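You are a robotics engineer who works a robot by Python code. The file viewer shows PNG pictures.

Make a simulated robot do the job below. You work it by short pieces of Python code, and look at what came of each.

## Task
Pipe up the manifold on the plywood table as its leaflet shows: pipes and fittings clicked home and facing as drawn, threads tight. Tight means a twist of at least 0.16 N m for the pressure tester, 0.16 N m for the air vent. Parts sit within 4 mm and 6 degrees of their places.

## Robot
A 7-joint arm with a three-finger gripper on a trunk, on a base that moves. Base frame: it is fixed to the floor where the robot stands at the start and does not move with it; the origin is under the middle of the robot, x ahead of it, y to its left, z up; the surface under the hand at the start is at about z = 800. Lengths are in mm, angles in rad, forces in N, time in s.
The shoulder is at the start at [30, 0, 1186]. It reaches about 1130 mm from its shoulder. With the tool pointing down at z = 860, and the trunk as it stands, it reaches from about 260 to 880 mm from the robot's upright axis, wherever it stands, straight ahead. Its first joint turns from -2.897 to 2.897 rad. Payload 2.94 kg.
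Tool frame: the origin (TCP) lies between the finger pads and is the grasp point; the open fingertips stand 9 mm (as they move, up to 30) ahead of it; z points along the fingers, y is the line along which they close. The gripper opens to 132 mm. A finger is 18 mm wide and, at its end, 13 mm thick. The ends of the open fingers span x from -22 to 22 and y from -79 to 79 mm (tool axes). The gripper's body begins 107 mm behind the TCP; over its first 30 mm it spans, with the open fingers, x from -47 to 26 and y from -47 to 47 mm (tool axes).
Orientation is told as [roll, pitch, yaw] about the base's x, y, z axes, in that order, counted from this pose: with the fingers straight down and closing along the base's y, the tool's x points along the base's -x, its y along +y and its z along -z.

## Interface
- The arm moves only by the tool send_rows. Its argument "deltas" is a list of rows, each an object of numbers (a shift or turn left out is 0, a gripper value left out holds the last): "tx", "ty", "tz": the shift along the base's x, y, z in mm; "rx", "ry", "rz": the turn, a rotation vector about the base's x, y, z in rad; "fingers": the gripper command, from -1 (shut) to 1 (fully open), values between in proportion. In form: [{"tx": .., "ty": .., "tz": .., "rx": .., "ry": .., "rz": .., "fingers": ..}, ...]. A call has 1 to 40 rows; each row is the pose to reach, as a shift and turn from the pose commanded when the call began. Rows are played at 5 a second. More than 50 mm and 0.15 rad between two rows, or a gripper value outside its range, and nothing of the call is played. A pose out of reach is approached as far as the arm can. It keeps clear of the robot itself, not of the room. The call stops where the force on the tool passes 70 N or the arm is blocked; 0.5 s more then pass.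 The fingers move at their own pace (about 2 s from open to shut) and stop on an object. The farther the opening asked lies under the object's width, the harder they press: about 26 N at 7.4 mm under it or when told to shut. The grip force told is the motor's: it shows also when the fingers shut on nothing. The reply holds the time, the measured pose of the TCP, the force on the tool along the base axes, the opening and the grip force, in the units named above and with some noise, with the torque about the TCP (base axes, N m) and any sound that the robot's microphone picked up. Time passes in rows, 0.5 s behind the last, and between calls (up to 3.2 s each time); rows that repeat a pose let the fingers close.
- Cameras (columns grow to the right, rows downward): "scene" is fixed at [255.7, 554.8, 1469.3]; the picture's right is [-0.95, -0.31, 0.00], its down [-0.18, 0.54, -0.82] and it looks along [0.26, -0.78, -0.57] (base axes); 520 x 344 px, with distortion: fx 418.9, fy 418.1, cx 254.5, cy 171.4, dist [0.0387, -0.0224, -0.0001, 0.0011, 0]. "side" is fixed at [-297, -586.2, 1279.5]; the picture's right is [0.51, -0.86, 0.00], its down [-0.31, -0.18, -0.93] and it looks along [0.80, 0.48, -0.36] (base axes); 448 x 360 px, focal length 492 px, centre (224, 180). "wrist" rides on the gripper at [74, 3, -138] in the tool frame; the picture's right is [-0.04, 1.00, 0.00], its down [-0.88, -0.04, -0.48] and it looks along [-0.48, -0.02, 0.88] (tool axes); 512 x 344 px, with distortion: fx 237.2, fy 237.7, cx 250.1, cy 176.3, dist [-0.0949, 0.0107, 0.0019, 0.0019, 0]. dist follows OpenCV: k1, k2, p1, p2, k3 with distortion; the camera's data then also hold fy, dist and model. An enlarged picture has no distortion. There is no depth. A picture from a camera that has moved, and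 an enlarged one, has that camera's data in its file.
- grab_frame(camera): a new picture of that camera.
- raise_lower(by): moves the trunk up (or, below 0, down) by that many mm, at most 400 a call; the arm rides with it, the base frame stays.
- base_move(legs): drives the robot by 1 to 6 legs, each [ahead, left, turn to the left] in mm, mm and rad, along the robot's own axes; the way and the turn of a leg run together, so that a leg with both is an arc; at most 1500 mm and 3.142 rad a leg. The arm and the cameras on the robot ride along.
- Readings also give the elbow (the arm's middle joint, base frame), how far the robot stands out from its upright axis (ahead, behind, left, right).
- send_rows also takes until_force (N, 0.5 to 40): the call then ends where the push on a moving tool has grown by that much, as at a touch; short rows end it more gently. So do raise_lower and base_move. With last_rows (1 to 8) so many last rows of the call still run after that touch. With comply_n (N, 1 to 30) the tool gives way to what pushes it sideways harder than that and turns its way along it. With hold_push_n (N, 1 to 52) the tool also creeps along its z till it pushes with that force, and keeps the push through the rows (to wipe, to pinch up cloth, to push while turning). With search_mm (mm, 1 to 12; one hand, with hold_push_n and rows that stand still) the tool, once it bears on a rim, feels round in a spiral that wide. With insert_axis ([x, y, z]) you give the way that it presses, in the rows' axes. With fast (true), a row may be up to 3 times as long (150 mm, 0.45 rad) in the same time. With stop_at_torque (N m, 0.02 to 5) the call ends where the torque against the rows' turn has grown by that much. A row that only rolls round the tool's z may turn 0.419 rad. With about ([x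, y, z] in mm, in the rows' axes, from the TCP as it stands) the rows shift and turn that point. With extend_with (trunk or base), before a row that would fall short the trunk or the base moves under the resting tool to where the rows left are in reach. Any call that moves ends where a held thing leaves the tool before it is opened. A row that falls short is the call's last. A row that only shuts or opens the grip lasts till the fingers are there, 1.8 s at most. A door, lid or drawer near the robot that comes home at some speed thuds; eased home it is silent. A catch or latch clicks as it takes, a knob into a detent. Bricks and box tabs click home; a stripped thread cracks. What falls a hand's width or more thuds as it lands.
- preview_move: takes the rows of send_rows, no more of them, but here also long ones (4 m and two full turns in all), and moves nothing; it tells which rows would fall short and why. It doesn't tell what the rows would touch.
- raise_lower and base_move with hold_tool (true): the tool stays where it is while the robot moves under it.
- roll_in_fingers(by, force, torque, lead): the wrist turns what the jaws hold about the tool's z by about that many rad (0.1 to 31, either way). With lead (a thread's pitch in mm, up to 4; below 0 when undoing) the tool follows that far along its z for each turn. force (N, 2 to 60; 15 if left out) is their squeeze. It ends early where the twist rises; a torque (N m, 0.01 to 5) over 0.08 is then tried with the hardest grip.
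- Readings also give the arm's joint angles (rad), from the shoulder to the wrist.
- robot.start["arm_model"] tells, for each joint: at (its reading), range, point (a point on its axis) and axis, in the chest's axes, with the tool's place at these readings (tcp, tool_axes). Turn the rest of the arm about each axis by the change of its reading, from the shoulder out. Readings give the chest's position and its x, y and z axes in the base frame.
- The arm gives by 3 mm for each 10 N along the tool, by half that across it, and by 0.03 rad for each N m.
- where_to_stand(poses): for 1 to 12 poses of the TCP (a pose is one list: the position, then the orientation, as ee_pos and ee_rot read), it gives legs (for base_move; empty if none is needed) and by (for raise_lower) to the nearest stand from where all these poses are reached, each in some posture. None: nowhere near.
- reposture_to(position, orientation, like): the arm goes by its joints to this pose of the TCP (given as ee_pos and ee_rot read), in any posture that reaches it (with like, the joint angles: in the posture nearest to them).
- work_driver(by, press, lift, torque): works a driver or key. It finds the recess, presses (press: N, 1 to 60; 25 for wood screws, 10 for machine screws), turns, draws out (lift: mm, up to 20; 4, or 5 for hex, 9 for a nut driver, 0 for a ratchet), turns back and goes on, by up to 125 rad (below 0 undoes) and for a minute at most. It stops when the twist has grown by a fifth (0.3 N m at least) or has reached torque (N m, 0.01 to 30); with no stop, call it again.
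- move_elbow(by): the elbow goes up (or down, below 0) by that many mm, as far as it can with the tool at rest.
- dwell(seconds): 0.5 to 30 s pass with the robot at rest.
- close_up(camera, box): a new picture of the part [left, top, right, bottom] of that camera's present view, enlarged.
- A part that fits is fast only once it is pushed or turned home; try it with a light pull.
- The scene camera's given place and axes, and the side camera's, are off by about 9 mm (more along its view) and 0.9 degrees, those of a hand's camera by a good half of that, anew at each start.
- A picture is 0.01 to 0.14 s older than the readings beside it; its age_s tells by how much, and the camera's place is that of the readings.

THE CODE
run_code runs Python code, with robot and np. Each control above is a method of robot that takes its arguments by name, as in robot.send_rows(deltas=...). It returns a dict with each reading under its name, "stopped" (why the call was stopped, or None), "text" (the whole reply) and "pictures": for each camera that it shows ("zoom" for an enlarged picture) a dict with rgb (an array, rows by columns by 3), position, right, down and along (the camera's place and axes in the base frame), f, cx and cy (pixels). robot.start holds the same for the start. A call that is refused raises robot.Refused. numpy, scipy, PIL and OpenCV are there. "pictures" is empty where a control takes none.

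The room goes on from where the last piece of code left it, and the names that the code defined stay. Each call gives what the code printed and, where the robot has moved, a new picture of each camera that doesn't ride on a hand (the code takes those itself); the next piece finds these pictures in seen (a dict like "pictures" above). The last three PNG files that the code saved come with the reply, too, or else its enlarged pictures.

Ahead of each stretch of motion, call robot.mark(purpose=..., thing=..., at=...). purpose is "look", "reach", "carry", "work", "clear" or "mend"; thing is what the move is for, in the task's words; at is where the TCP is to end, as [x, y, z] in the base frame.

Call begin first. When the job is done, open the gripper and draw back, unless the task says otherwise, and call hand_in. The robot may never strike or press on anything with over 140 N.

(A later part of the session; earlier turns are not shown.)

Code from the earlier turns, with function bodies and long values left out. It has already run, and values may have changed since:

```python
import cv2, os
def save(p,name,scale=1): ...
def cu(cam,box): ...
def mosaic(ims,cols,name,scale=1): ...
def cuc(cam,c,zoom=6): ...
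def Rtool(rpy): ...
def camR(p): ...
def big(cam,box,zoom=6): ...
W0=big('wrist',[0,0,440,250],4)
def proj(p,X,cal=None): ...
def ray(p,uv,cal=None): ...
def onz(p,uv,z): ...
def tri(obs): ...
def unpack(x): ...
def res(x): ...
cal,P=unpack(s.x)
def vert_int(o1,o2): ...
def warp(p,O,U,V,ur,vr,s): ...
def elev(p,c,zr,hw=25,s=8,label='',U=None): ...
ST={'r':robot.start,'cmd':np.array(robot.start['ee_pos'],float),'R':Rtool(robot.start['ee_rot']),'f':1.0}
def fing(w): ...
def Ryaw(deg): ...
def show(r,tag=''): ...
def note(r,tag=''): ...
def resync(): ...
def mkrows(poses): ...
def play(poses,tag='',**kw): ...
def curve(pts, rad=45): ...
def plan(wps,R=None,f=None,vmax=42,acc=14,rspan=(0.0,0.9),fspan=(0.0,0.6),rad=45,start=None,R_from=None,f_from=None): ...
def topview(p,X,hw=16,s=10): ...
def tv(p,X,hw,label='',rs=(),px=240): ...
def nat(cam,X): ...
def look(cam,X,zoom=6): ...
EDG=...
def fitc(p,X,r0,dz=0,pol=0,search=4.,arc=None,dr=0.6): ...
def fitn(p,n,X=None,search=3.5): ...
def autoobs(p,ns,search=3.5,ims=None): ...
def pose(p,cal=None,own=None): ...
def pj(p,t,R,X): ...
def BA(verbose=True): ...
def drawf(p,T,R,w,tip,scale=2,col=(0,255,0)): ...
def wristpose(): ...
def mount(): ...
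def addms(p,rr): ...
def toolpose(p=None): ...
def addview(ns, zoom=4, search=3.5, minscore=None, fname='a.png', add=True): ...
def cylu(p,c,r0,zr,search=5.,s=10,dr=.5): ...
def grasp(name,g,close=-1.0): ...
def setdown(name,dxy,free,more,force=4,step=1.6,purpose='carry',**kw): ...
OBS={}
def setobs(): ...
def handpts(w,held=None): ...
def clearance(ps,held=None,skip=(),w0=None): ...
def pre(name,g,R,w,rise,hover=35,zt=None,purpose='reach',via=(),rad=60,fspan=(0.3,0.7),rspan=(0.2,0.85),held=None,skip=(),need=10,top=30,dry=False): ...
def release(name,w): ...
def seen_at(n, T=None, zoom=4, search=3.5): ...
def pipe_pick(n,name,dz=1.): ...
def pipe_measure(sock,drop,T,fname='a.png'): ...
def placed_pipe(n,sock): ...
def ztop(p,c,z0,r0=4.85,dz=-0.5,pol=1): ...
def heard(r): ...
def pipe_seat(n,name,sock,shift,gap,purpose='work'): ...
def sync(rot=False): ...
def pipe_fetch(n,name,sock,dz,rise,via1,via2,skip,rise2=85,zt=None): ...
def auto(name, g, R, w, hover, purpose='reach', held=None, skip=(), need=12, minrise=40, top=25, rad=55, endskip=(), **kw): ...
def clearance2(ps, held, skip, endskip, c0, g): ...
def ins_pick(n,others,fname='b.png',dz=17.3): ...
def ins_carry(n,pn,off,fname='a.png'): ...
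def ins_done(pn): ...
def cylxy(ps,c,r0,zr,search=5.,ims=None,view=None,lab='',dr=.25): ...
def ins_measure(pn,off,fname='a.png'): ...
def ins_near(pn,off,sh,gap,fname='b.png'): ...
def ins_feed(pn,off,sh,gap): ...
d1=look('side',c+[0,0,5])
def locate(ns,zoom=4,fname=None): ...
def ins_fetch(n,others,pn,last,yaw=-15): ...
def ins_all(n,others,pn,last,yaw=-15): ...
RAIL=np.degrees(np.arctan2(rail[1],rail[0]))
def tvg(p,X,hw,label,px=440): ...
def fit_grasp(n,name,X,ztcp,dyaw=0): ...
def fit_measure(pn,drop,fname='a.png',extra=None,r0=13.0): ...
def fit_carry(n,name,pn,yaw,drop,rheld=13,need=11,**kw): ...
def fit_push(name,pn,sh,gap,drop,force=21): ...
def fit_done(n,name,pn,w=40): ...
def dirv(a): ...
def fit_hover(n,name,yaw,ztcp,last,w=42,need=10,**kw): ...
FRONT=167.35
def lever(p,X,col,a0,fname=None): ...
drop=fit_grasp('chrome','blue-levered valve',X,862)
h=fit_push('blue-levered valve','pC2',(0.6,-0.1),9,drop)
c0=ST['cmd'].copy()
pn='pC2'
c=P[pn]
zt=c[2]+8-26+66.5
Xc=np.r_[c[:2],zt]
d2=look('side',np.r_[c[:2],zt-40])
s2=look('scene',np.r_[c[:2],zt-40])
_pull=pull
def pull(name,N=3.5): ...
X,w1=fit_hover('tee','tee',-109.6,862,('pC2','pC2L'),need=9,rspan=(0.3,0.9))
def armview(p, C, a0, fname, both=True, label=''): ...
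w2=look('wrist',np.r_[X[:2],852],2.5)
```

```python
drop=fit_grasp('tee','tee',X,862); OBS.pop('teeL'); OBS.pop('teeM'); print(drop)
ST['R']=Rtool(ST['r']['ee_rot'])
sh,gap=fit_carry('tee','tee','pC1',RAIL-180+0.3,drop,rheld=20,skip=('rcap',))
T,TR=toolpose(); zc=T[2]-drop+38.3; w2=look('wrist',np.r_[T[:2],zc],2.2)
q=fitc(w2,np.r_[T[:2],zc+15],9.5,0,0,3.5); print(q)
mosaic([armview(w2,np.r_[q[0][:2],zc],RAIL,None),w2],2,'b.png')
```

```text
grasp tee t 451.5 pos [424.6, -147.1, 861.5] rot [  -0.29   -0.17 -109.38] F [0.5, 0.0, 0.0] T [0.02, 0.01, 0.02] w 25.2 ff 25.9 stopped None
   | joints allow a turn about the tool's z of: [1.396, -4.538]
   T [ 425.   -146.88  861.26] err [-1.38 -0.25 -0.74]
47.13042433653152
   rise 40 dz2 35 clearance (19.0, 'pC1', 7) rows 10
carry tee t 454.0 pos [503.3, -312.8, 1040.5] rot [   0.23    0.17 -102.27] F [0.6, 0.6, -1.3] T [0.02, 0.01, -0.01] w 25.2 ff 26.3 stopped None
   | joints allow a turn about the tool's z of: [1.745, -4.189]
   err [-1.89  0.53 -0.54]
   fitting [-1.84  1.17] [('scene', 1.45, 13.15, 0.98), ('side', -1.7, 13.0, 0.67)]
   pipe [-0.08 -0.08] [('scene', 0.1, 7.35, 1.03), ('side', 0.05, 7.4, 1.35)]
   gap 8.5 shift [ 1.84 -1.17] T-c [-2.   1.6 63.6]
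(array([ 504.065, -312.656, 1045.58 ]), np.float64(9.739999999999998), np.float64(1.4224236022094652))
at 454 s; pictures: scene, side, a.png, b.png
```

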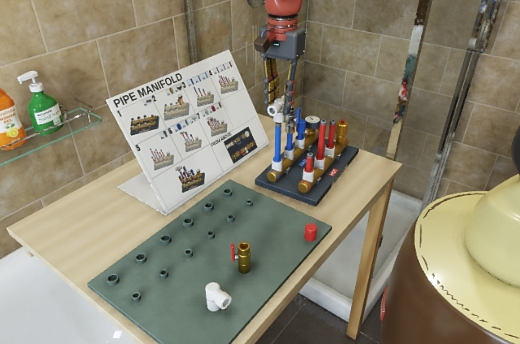

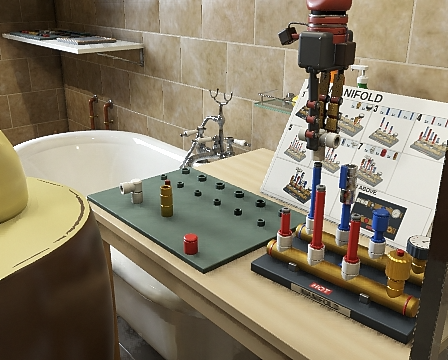

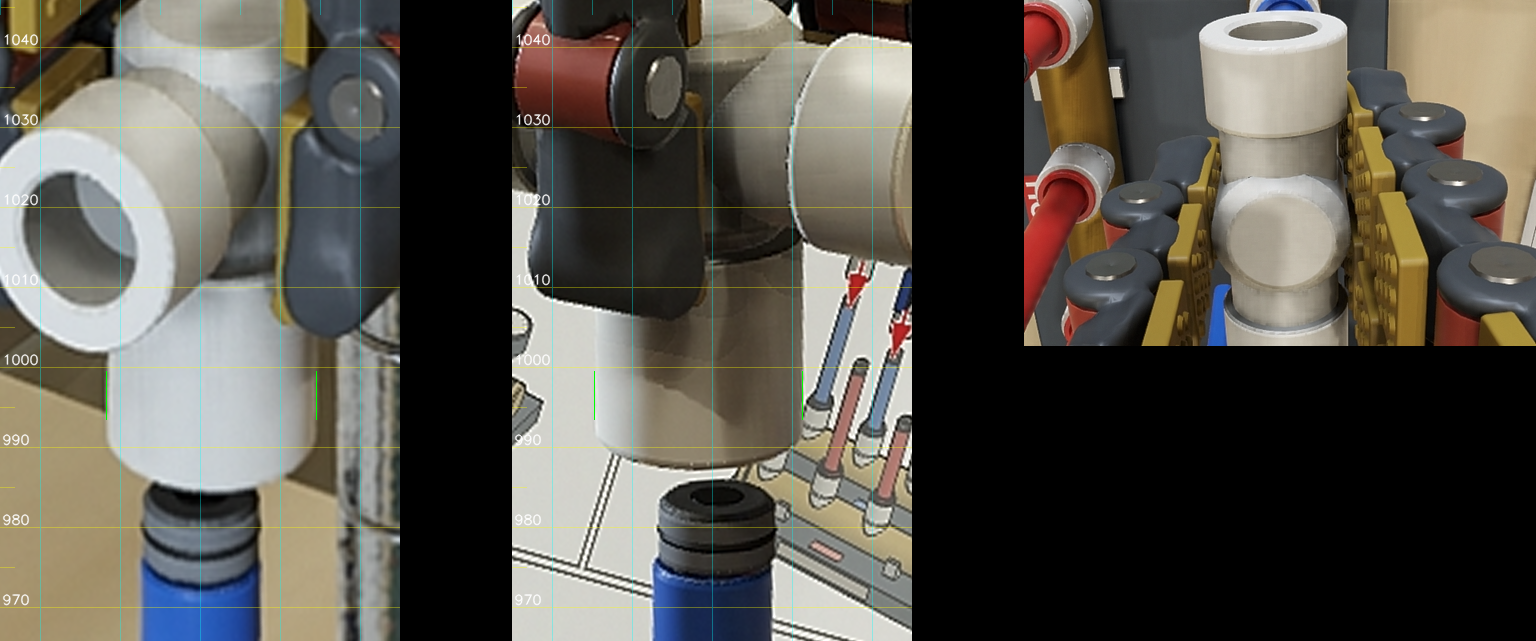

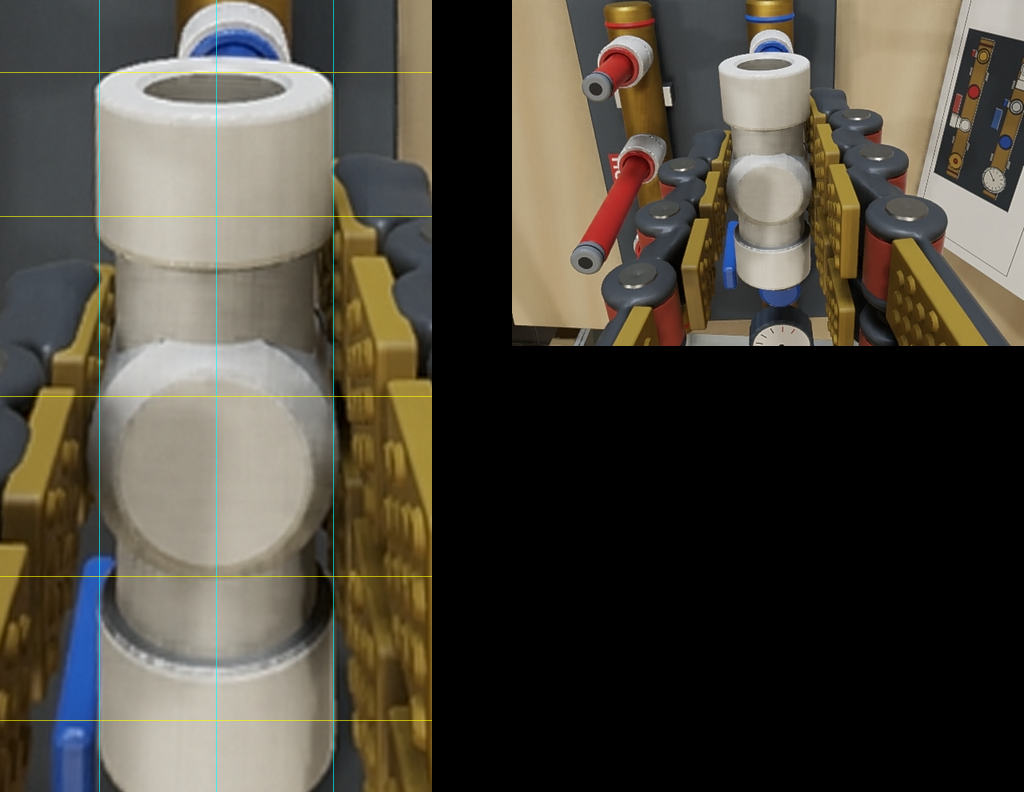

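```python
h=fit_push('tee','pC1',(1.7,-0.7),8.5,drop,force=18)
assert h==['snap']
fit_done('tee','tee','pC1')
zt=P['pC1'][2]+8-26+53.3; c=P['pC1']
OBS['pC1L']=(*(c[:2]+25*dirv(RAIL)),16,zt); OBS['pC1M']=(*(c[:2]-25*dirv(RAIL)),16,zt)
w2=look('wrist',np.r_[c[:2],zt-15],2.2); q=fitc(w2,np.r_[c[:2],zt],9.5,0,0,3.5); print(q)
mosaic([armview(w2,np.r_[q[0][:2],zt-15],RAIL,None),w2],2,'b.png')
```

```text
tee down t 457.9 pos [507.6, -314.0, 1007.0] rot [  -0.46    0.06 -102.39] F [-1.5, 1.5, 2.8] T [-0.11, 0.26, 0.01] w 25.6 ff 26.2 stopped stopped in row 17: the force on the tool changed by as much as was asked; the commanded pose now lies on the row's line, as far along as the tool got
   | joints allow a turn about the tool's z of: [1.745, -4.189]
   | heard: snap
   | stopped in row 17: the force on the tool changed by as much as was asked; the commanded pose now lies on the row's line, as far along as the tool got
   T [ 506.13 -316.36 1005.85] moved [  2.34  -2.87 -33.56]
   depth over the insert top 25.0 ['snap']
pull tee t 459.6 pos [507.5, -314.0, 1007.0] rot [  -0.46    0.06 -102.39] F [-1.0, 1.6, -2.6] T [-0.05, 0.22, -0.01] w 25.6 ff 25.6 stopped stopped in row 6: the force on the tool changed by as much as was asked; the commanded pose now lies on the row's line, as far along as the tool got
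   | joints allow a turn about the tool's z of: [1.745, -4.189]
   | stopped in row 6: the force on the tool changed by as much as was asked; the commanded pose now lies on the row's line, as far along as the tool got
   F0 2.8 rose [-0.1  0.   0. ]
release tee t 461.2 pos [504.6, -315.0, 1006.0] rot [   0.06    0.23 -102.39] F [-0.3, 0.0, -0.5] T [-0.02, 0.0, -0.01] w 39.6 ff 0.1 stopped None
   | mean force: [-0.16, 0.4, -0.52]
   | joints allow a turn about the tool's z of: [1.745, -4.189]
   top expected 1011.1
(array([ 506.253, -314.764, 1011.12 ]), np.float64(9.739999999999998), np.float64(1.342181697003812))
at 461 s; pictures: scene, side, a.png, c.png, b.png
```

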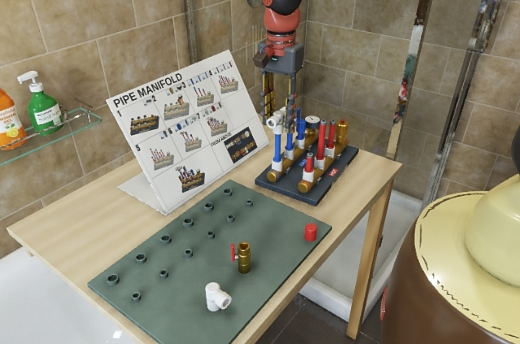

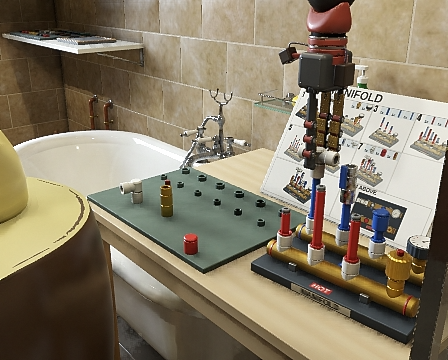

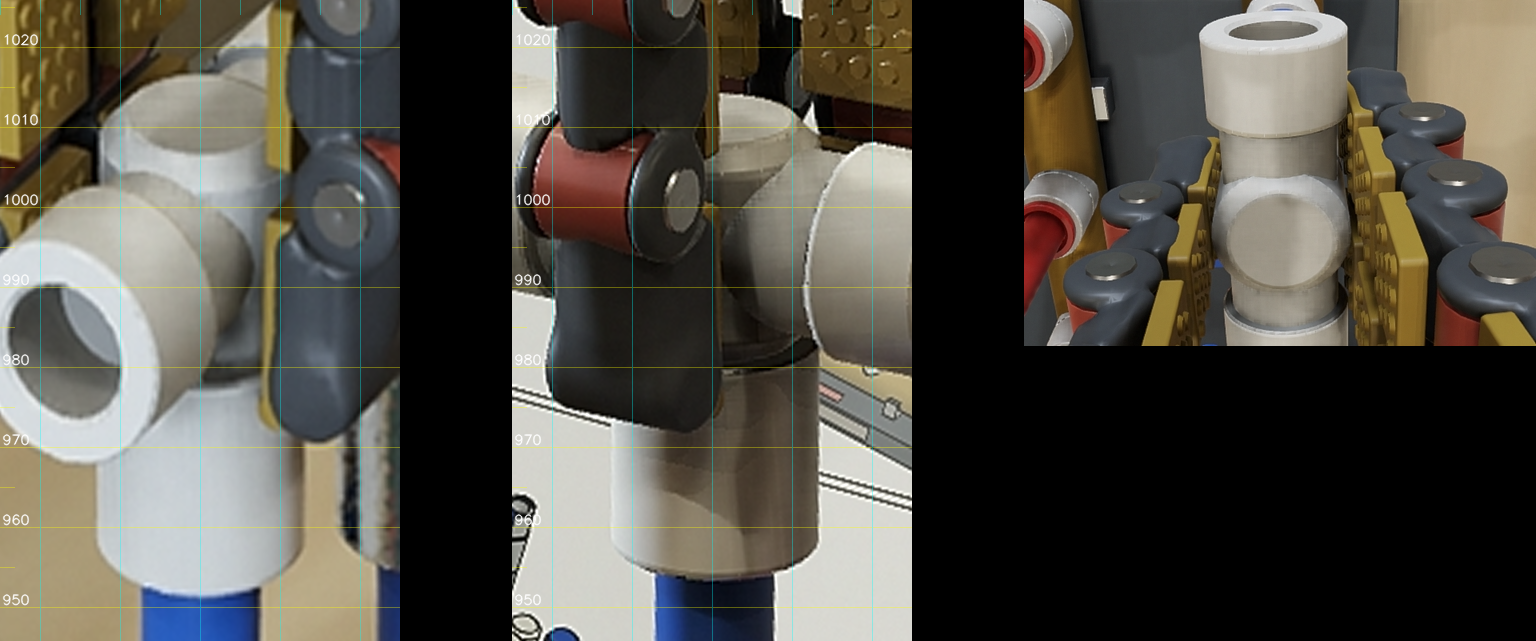

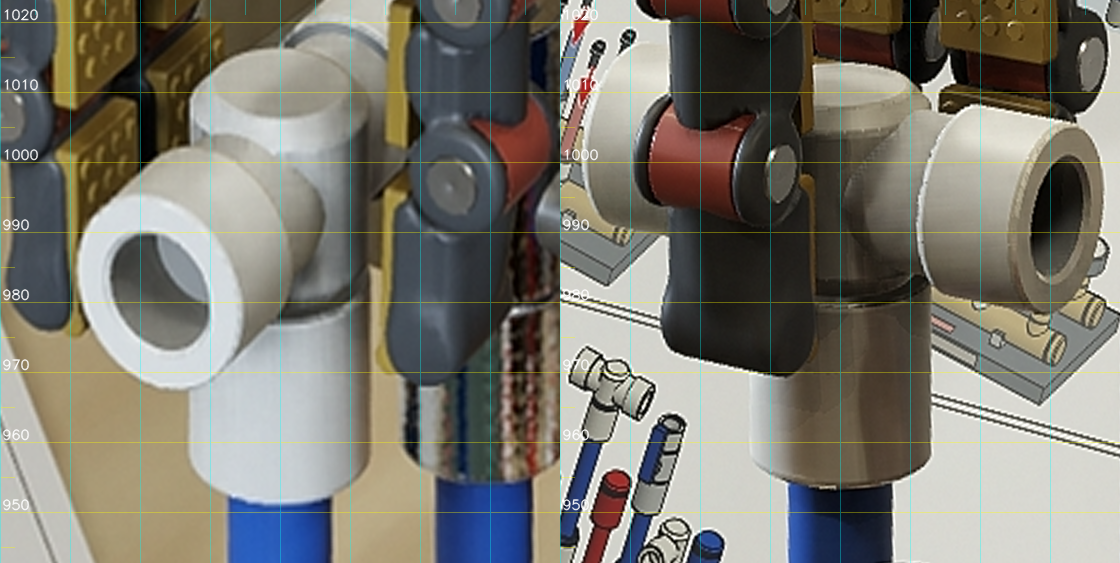

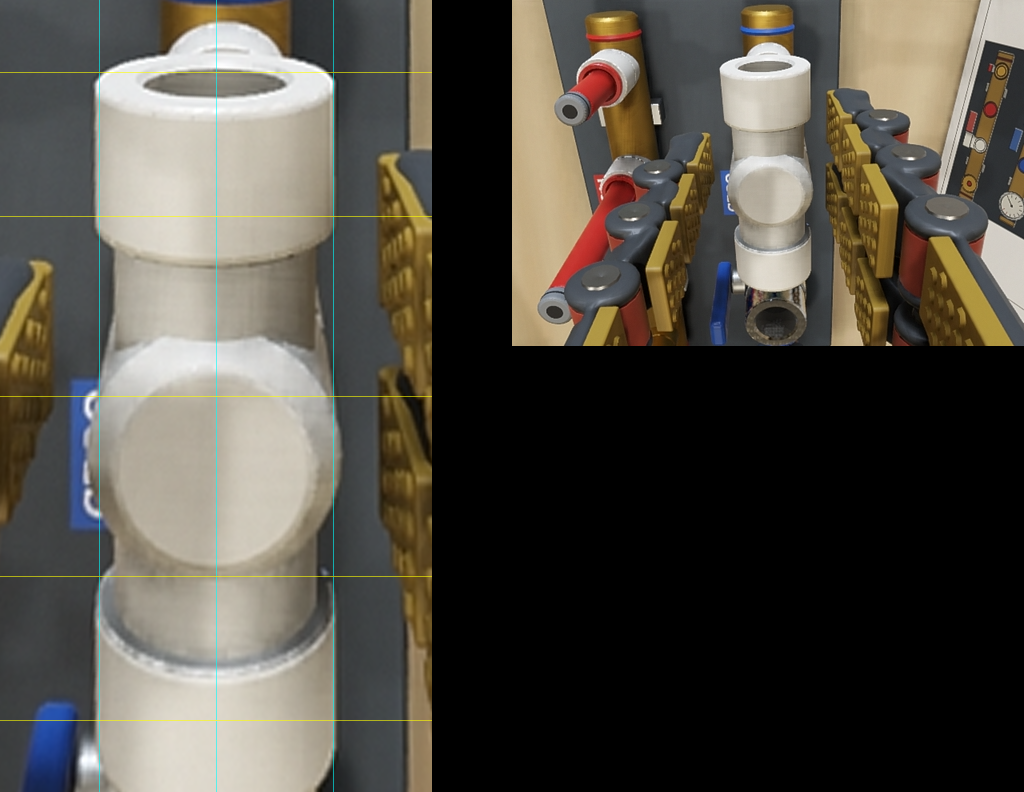

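```python
X,w1=fit_hover('elbow','elbow',-26,862,('pC1','pC1L','pC1M'),need=9,rspan=(0.25,0.9),minrise=55)
w2=look('wrist',np.r_[X[:2],852],2.5)
mosaic([armview(w2,np.r_[X[:2],852],154,None),armview(W0,np.r_[P['elbow'][:2],852],154,None),w2],3,'a.png')
```

```text
rise 70 dz2 50 clearance (9.1, 'pC1L', 2) rows 18
reach elbow t 465.7 pos [499.7, 110.1, 902.8] rot [  0.4    0.06 -26.01] F [0.7, 1.1, -0.4] T [0.02, -0.04, 0.04] w 41.3 ff 0.2 stopped None
   | joints allow a turn about the tool's z of: [2.269, -3.665]
   err [ 2.25 -0.39  0.01]
   seen elbow [1.44 0.94 0.  ] [9.7  1.35]
at 466 s; pictures: scene, side, a.png
```

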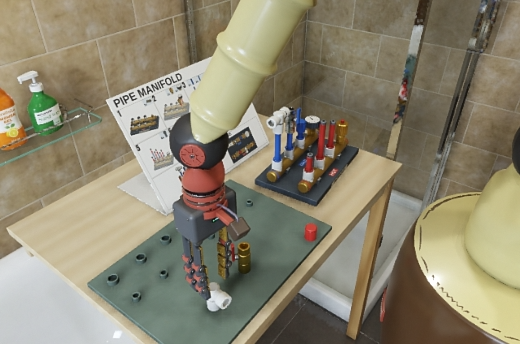

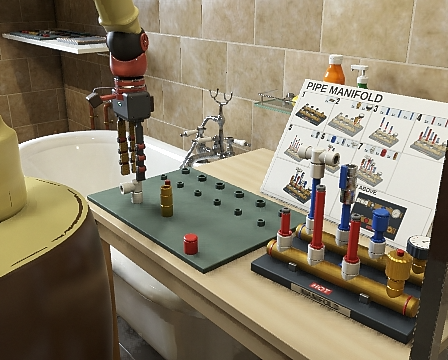

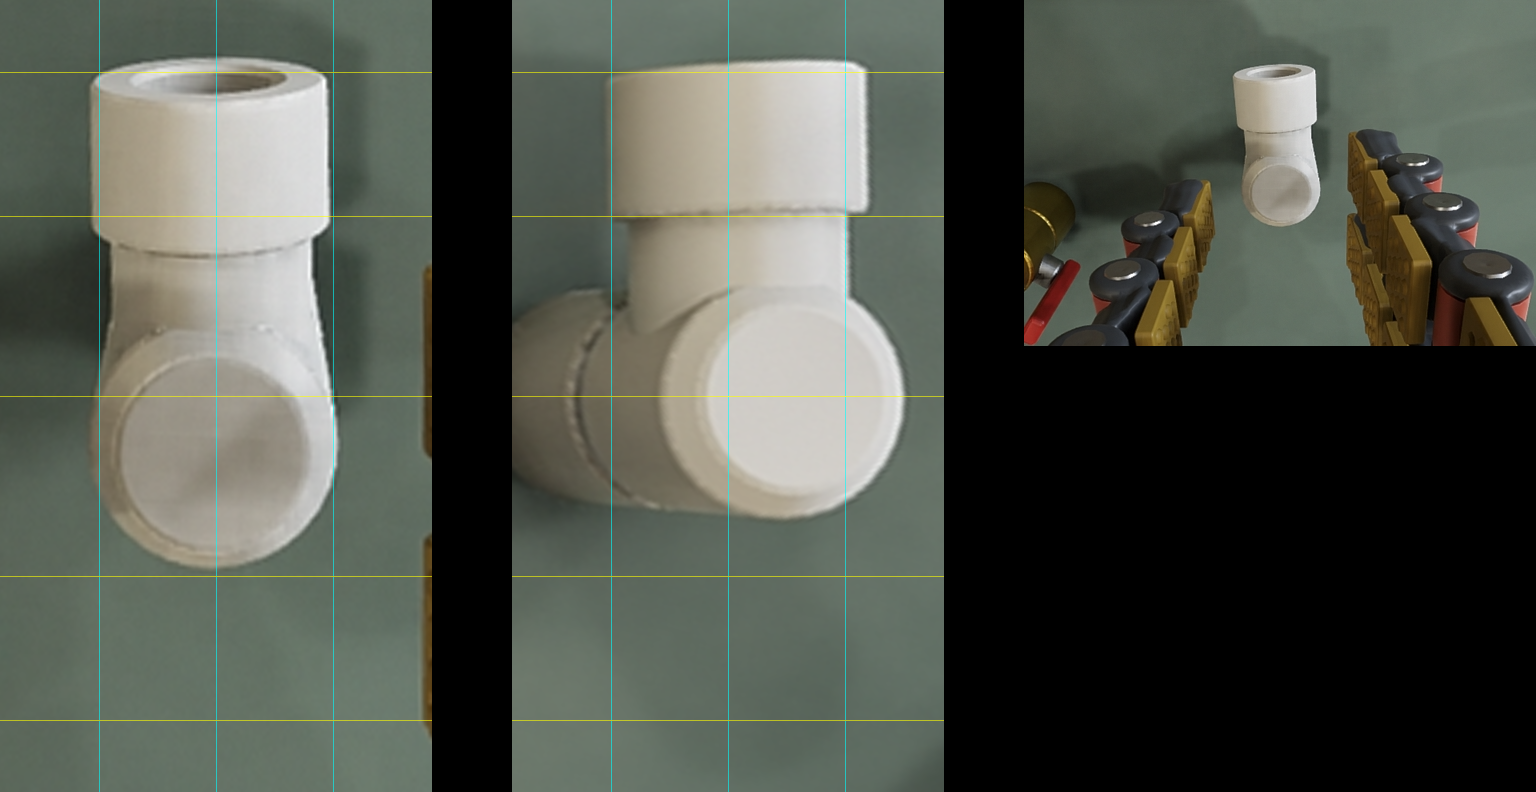

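```python
drop=fit_grasp('elbow','elbow',X,862); OBS.pop('elbowL'); print(drop)
ST['R']=Rtool(ST['r']['ee_rot'])
sh,gap=fit_carry('elbow','elbow','pH3',-13.5,drop,rheld=16)
T,TR=toolpose(); zc=T[2]-drop+38.3; w2=look('wrist',np.r_[T[:2],zc],2.2)
q=fitc(w2,np.r_[T[:2],zc+15],9.5,0,0,3.5); print(q)
mosaic([armview(w2,np.r_[q[0][:2],zc],FRONT,None),w2],2,'b.png')
```

```text
grasp elbow t 468.0 pos [498.5, 110.0, 862.8] rot [  0.06   0.23 -25.95] F [0.5, -0.2, 0.3] T [-0.02, -0.01, 0.04] w 25.7 ff 25.8 stopped None
   | joints allow a turn about the tool's z of: [2.269, -3.665]
   T [499.   110.89 861.85] err [-1.34  0.98 -0.15]
48.07522830549658
   rise 70 dz2 65 clearance (19.9, 'brassL', 4) rows 19
carry elbow t 472.8 pos [385.5, -421.2, 1012.1] rot [  0.23  -0.06 -13.41] F [1.4, 0.0, -0.4] T [-0.02, 0.0, 0.01] w 25.7 ff 25.2 stopped None
   | joints allow a turn about the tool's z of: [3.491, -2.269]
   err [-2.25  1.86 -1.3 ]
   fitting [-0.91 -0.01] [('scene', 0.9, 13.1, 0.69), ('side', -0.2, 13.1, 1.49)]
   pipe [-0.03  0.2 ] [('scene', 0.0, 7.3, 0.69), ('side', -0.2, 7.35, 0.98)]
   gap 8.5 shift [0.91 0.01] T-c [-3.3  1.8 63.8]
(array([ 388.361, -420.76 , 1014.82 ]), np.float64(10.0), np.float64(1.5969556311157662))
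at 473 s; pictures: scene, side, a.png, b.png
```

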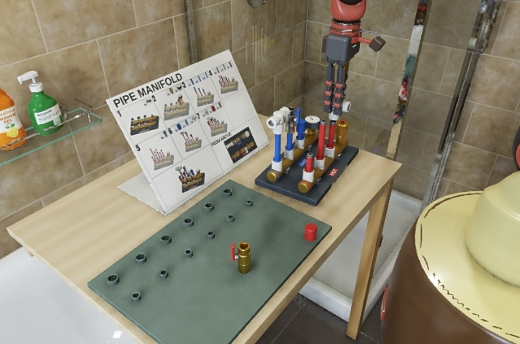

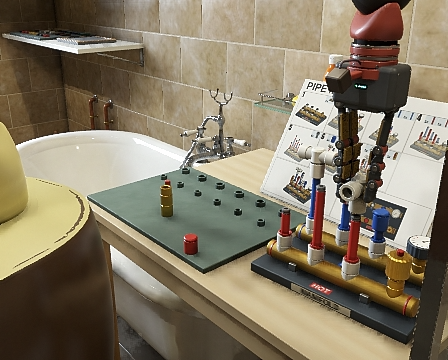

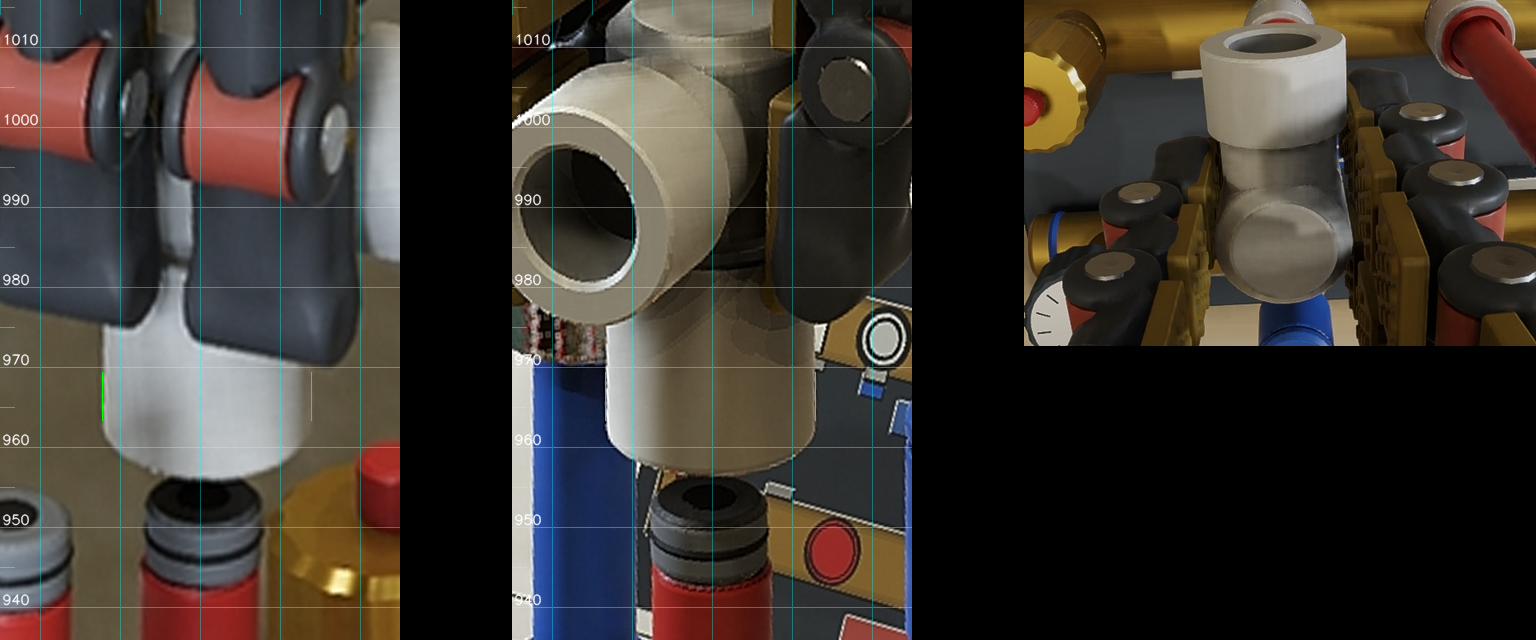

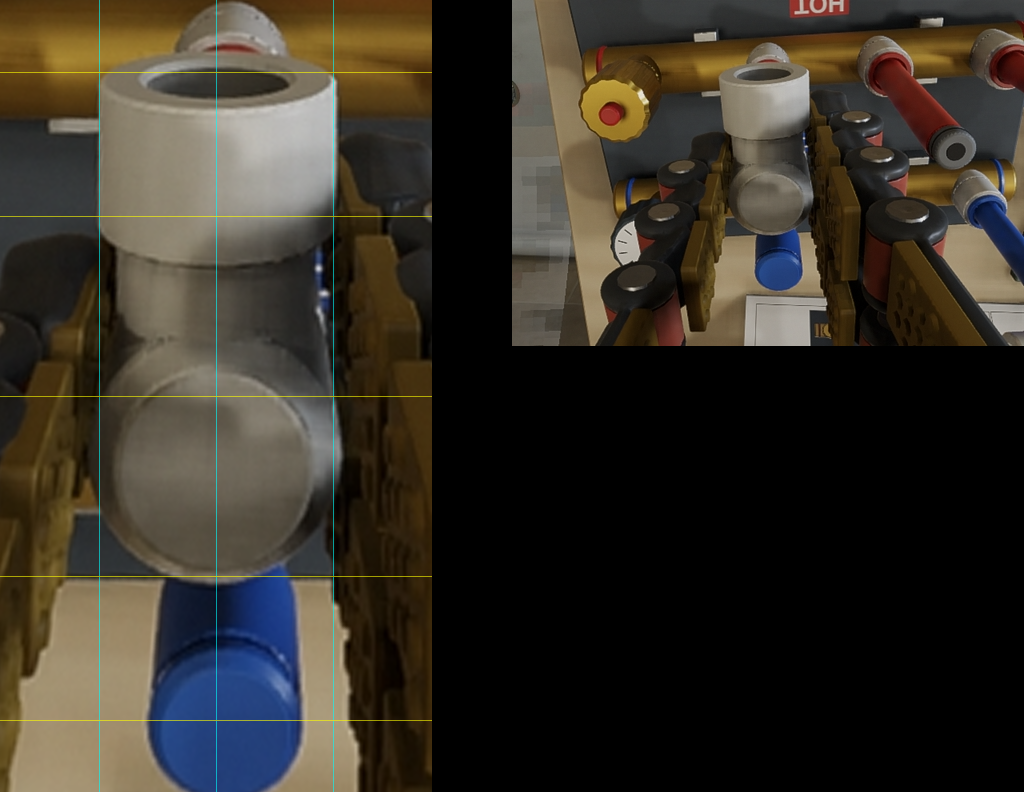

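```python
h=fit_push('elbow','pH3',(0.8,0.0),8.5,drop,force=18)
assert h==['snap']
fit_done('elbow','elbow','pH3')
zt=P['pH3'][2]+8-26+53.3; c=P['pH3']
OBS['pH3L']=(*(c[:2]+25*dirv(FRONT)),16,zt)
w2=look('wrist',np.r_[c[:2],zt-15],2.2); q=fitc(w2,np.r_[c[:2],zt],9.5,0,0,3.5); print(q)
mosaic([armview(w2,np.r_[q[0][:2],zt-15],FRONT,None),w2],2,'b.png')
```

```text
elbow down t 476.9 pos [386.4, -421.2, 977.5] rot [  0.23   0.   -13.58] F [0.0, 1.5, 2.7] T [0.02, -0.01, -0.05] w 25.7 ff 26.1 stopped stopped in row 18: the force on the tool changed by as much as was asked; the commanded pose now lies on the row's line, as far along as the tool got
   | joints allow a turn about the tool's z of: [3.491, -2.269]
   | heard: snap
   | stopped in row 18: the force on the tool changed by as much as was asked; the commanded pose now lies on the row's line, as far along as the tool got
   T [ 388.16 -421.52  977.39] moved [  2.    -1.04 -32.21]
   depth over the insert top 24.9 ['snap']
pull elbow t 478.6 pos [386.3, -421.2, 977.5] rot [  0.23   0.   -13.46] F [1.5, 2.4, -2.3] T [0.05, -0.04, -0.04] w 25.7 ff 25.8 stopped stopped in row 6: the force on the tool changed by as much as was asked; the commanded pose now lies on the row's line, as far along as the tool got
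   | joints allow a turn about the tool's z of: [3.491, -2.269]
   | stopped in row 6: the force on the tool changed by as much as was asked; the commanded pose now lies on the row's line, as far along as the tool got
   F0 2.7 rose [-0.1  0.   0. ]
release elbow t 479.6 pos [388.3, -421.9, 977.8] rot [  0.23   0.06 -13.46] F [1.0, -0.5, -0.1] T [0.01, -0.01, 0.01] w 39.4 ff 0.0 stopped None
   | mean force: [-0.2, 0.91, -0.61]
   | joints allow a turn about the tool's z of: [3.491, -2.269]
   top expected 981.1
(array([ 391.555, -423.358,  981.117]), np.float64(9.860000000000001), np.float64(1.3008741873908136))
at 480 s; pictures: scene, side, a.png, c.png, b.png
```

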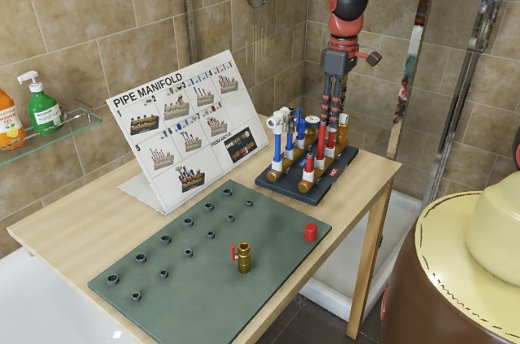

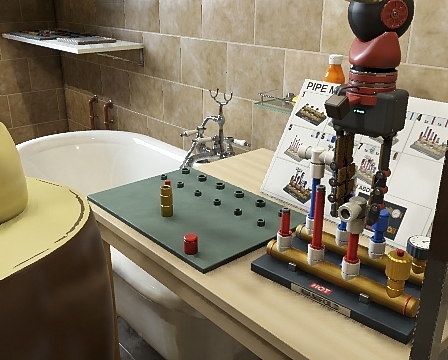

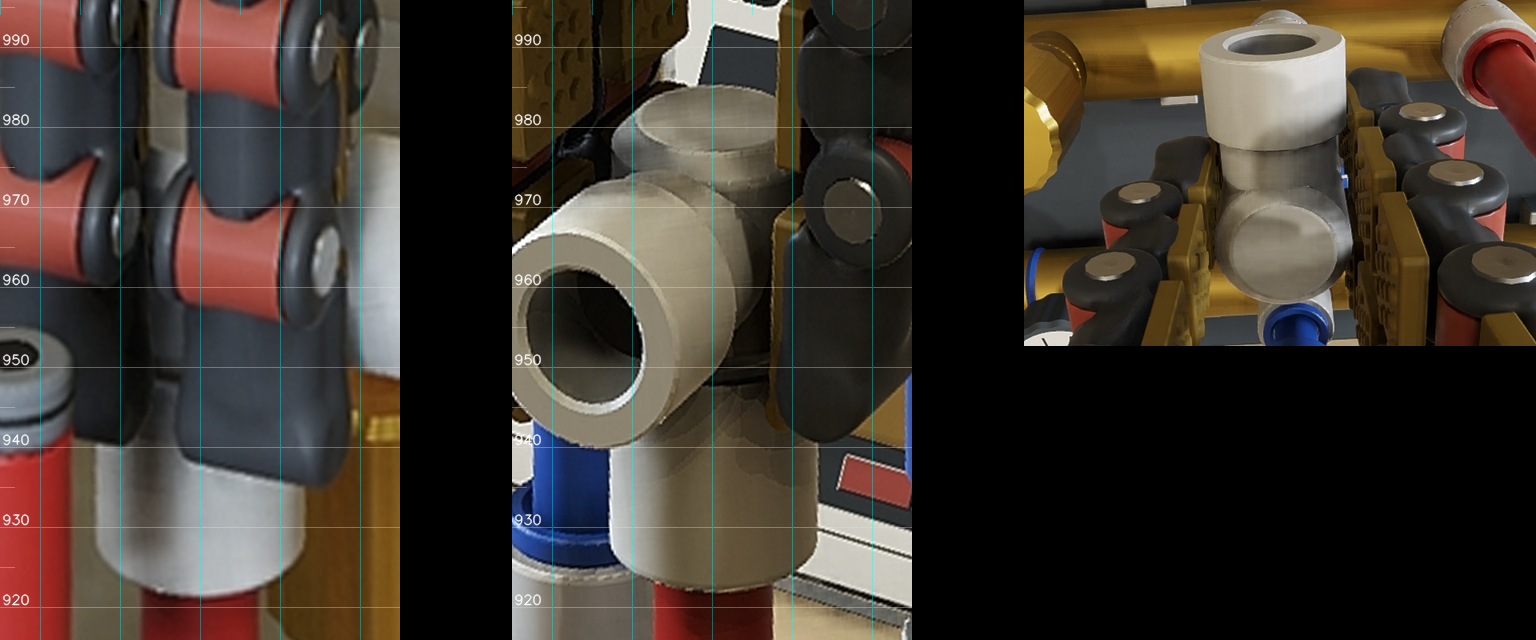

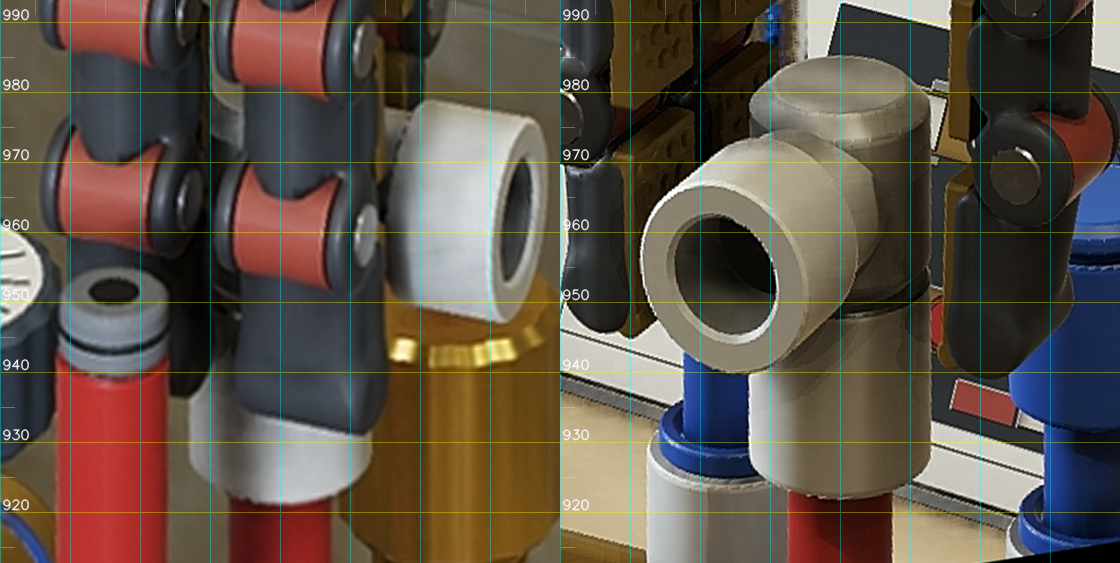

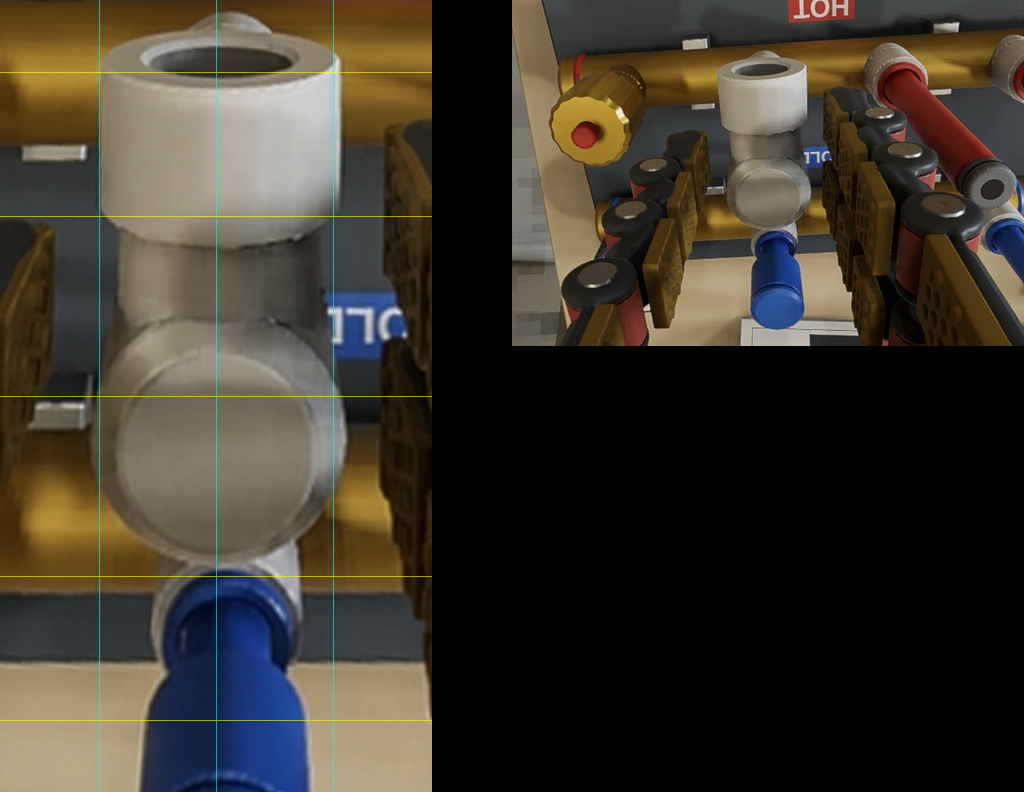

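```python
X,w1=fit_hover('rcap','red cap',-13,853,('pH3','pH3L'),need=11,minrise=55)
drop=fit_grasp('rcap','red cap',X,853); print(drop)
ST['R']=Rtool(ST['r']['ee_rot'])
sh,gap=fit_carry('rcap','red cap','pH2',-13,drop)
```

```text
rise 85 dz2 35 clearance (11.6, 'pH2', 5) rows 13
reach red cap t 483.0 pos [370.0, -127.1, 879.8] rot [ -0.11  -0.06 -13.12] F [-0.5, -0.6, -0.2] T [0.01, -0.01, 0.05] w 41.7 ff 0.1 stopped None
   | joints allow a turn about the tool's z of: [3.142, -2.793]
   err [ 0.28  0.8  -3.04]
   seen rcap [-0.5  0.9  0. ] [10.76  1.73]
grasp red cap t 485.3 pos [367.4, -126.0, 855.0] rot [ -0.11   0.   -13.01] F [-0.6, 0.4, -0.5] T [-0.01, -0.02, 0.0] w 25.8 ff 25.6 stopped None
   | joints allow a turn about the tool's z of: [3.142, -2.793]
   T [ 368.61 -126.22  854.  ] err [-0.77 -0.16  1.  ]
40.25106235950568
   rise 40 dz2 35 clearance (25.1, 'pH2', 9) rows 11
carry red cap t 488.0 pos [401.4, -360.7, 1035.8] rot [ -0.06  -0.06 -13.01] F [-0.3, -0.2, 0.1] T [-0.04, 0.01, 0.0] w 25.8 ff 26.2 stopped None
   | joints allow a turn about the tool's z of: [3.491, -2.443]
   err [-0.43 -1.72  1.36]
   fitting [-3.42 -3.65] [('scene', 3.95, 13.05, 0.47), ('side', 2.4, 12.9, 0.99)]
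   pipe [0.14 0.1 ] [('scene', -0.15, 7.5, 0.84), ('side', -0.05, 7.5, 1.49)]
   gap 10.6 shift [3.42 3.65] T-c [-1.5 -1.8 58.6]
at 488 s; pictures: scene, side, a.png
```

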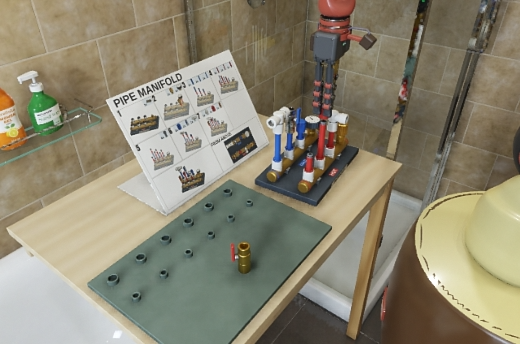

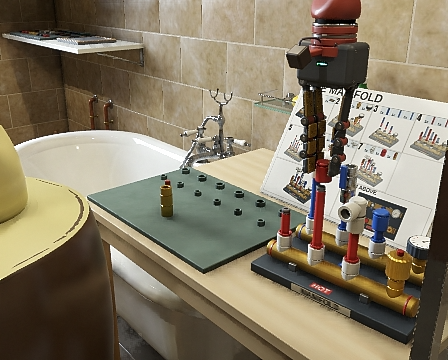

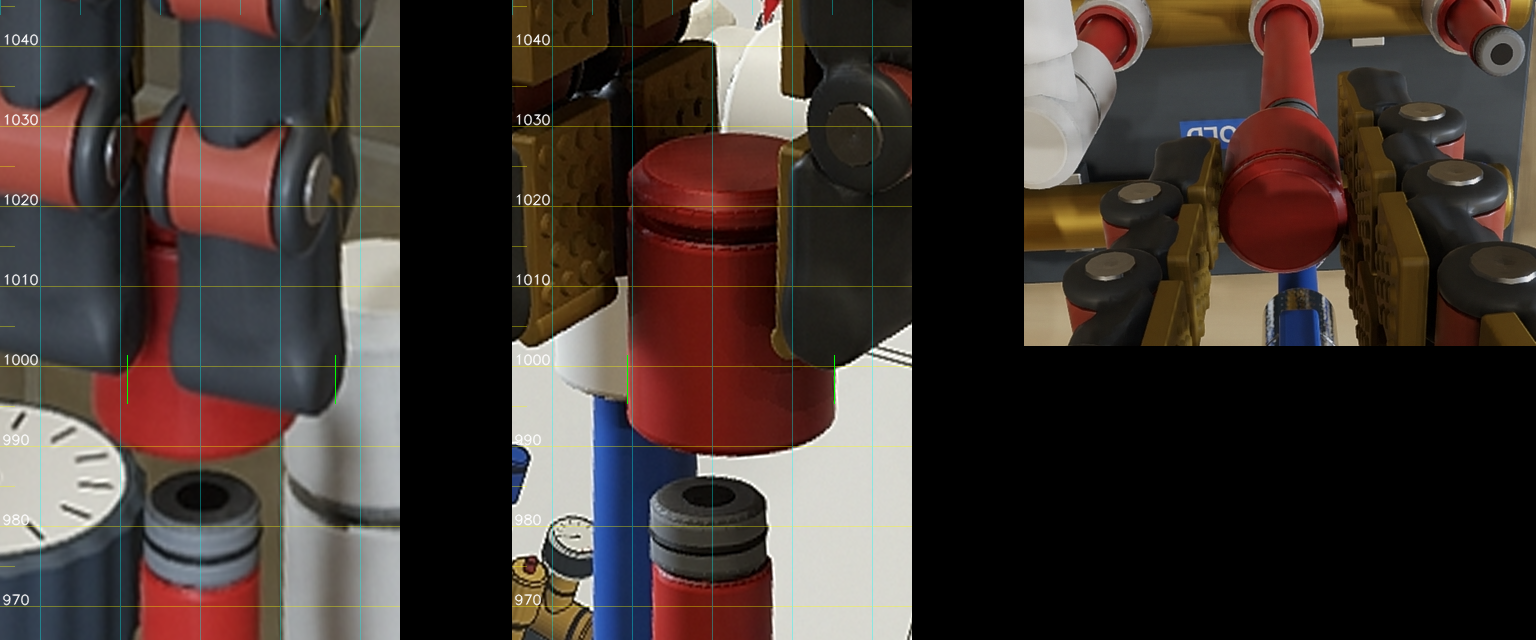

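```python
h=fit_push('red cap','pH2',(-0.6,1.6),10.5,drop,force=18)
assert h==['snap']
fit_done('rcap','red cap','pH2')
```

```text
red cap down t 492.1 pos [401.0, -358.6, 999.3] rot [ -0.17  -0.52 -13.12] F [-0.2, 1.1, 0.1] T [-0.06, 0.0, -0.02] w 25.8 ff 25.8 stopped stopped in row 18: the force on the tool changed by as much as was asked; the commanded pose now lies on the row's line, as far along as the tool got
   | joints allow a turn about the tool's z of: [3.491, -2.443]
   | heard: snap
   | stopped in row 18: the force on the tool changed by as much as was asked; the commanded pose now lies on the row's line, as far along as the tool got
   T [ 401.61 -359.    998.4 ] moved [ -0.59   1.59 -36.01]
   depth over the insert top 25.7 ['snap']
pull red cap t 493.3 pos [400.6, -358.2, 999.3] rot [ -0.17  -0.57 -13.29] F [1.3, -1.8, -0.8] T [-0.06, -0.03, -0.03] w 25.8 ff 25.8 stopped stopped in row 3: the force on the tool changed by as much as was asked; the commanded pose now lies on the row's line, as far along as the tool got
   | joints allow a turn about the tool's z of: [3.491, -2.443]
   | stopped in row 3: the force on the tool changed by as much as was asked; the commanded pose now lies on the row's line, as far along as the tool got
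   F0 0.1 rose [-0.4  0.4  0. ]
release red cap t 494.6 pos [400.4, -356.9, 999.1] rot [  0.11  -0.17 -13.24] F [-0.4, 0.9, 0.4] T [-0.01, 0.01, -0.01] w 39.7 ff 0.1 stopped None
   | mean force: [0.39, -0.09, -0.15]
   | joints allow a turn about the tool's z of: [3.491, -2.443]
   top expected 989.8
at 495 s; pictures: scene, side, a.png, c.png
```

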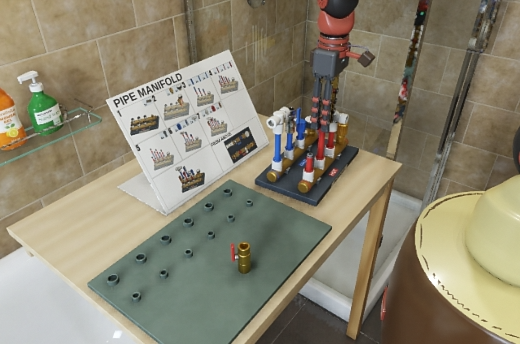

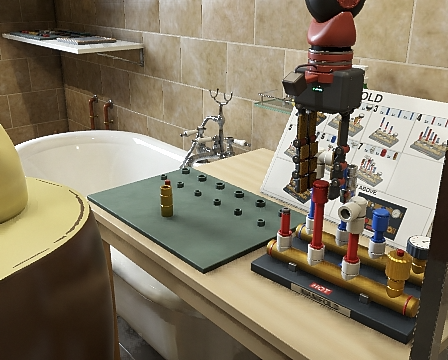

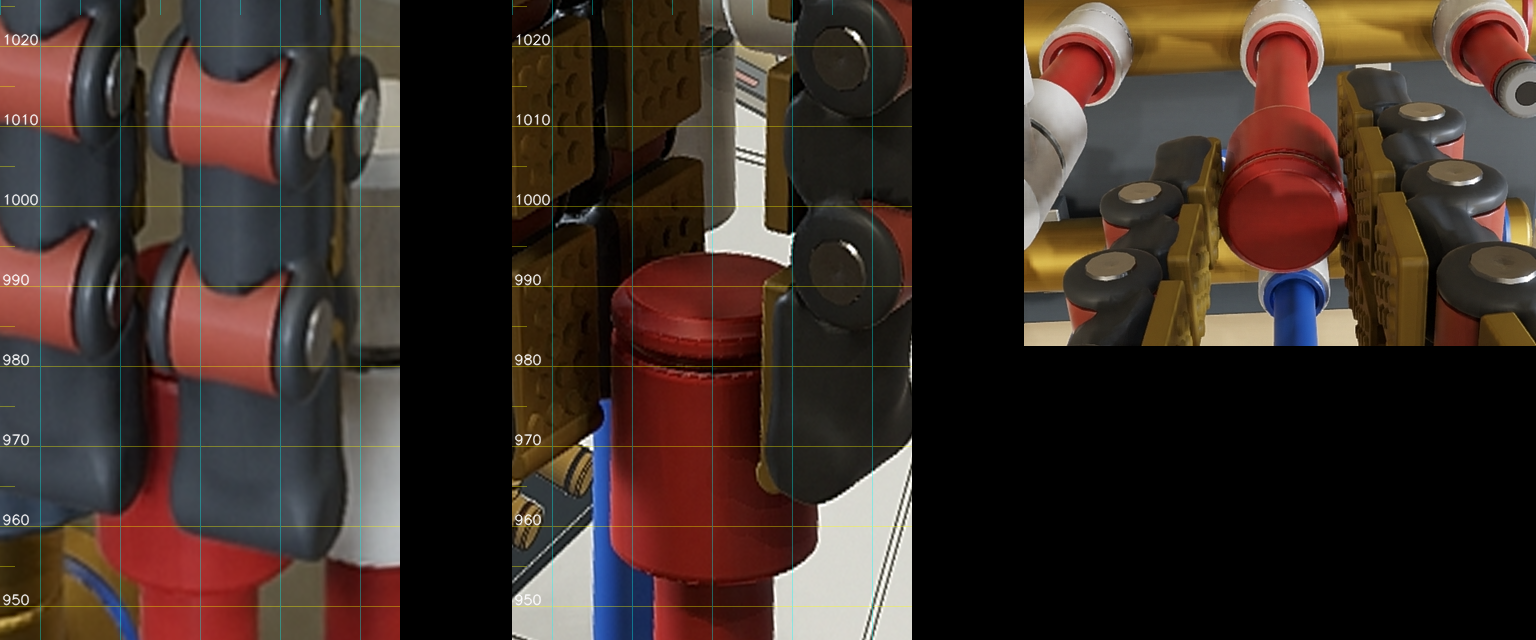

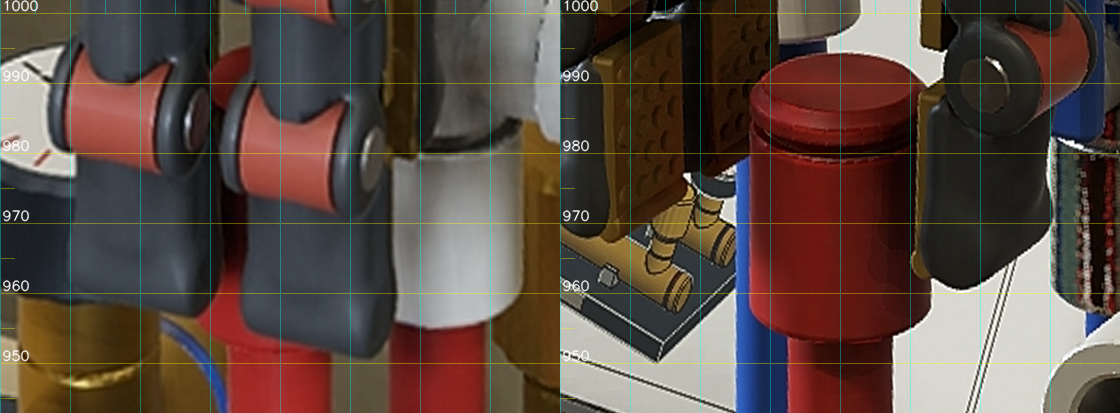

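```python
sync(True)
g=np.r_[P['brass'][:2],900.]; pv=robot.preview_move(deltas=mkrows([((ST['cmd']+g)/2+[0,0,80],Ryaw(-80),None),(g,Ryaw(-152),None),(g-[0,0,40],Ryaw(-152),None)])); print(pv['text'])
assert 'every row is in reach' in pv['text']
X,w1=fit_hover('brass','red-levered valve',-152,862,('pH2',),need=11,minrise=55,rspan=(0.12,1.0))
print(ST['r']['joint angles'])
a,C=lever(w1,np.r_[X[:2],880.3],'r',28,'b.png')
```

```text
every row is in reach
   rise 70 dz2 35 clearance (18.6, 'pH3L', 0) rows 24
reach red-levered valve t 500.5 pos [479.9, 7.2, 916.8] rot [  -0.17   -0.23 -151.55] F [-0.2, 0.3, -0.3] T [0.0, 0.04, 0.02] w 40.5 ff 0.2 stopped None
   | joints allow a turn about the tool's z of: [0.349, -5.585]
   err [ 1.58 -0.37  0.32]
   seen brass [1.7  0.56 0.  ] [11.74  2.26]
[-0.014, 0.099, 0.716, 1.833, 0.0, 0.494, 2.66]
   lever 28.0 width 11.3 centre [479.2   7.2 880.3] [11.7   2.26]
at 501 s; pictures: scene, side, b.png
```

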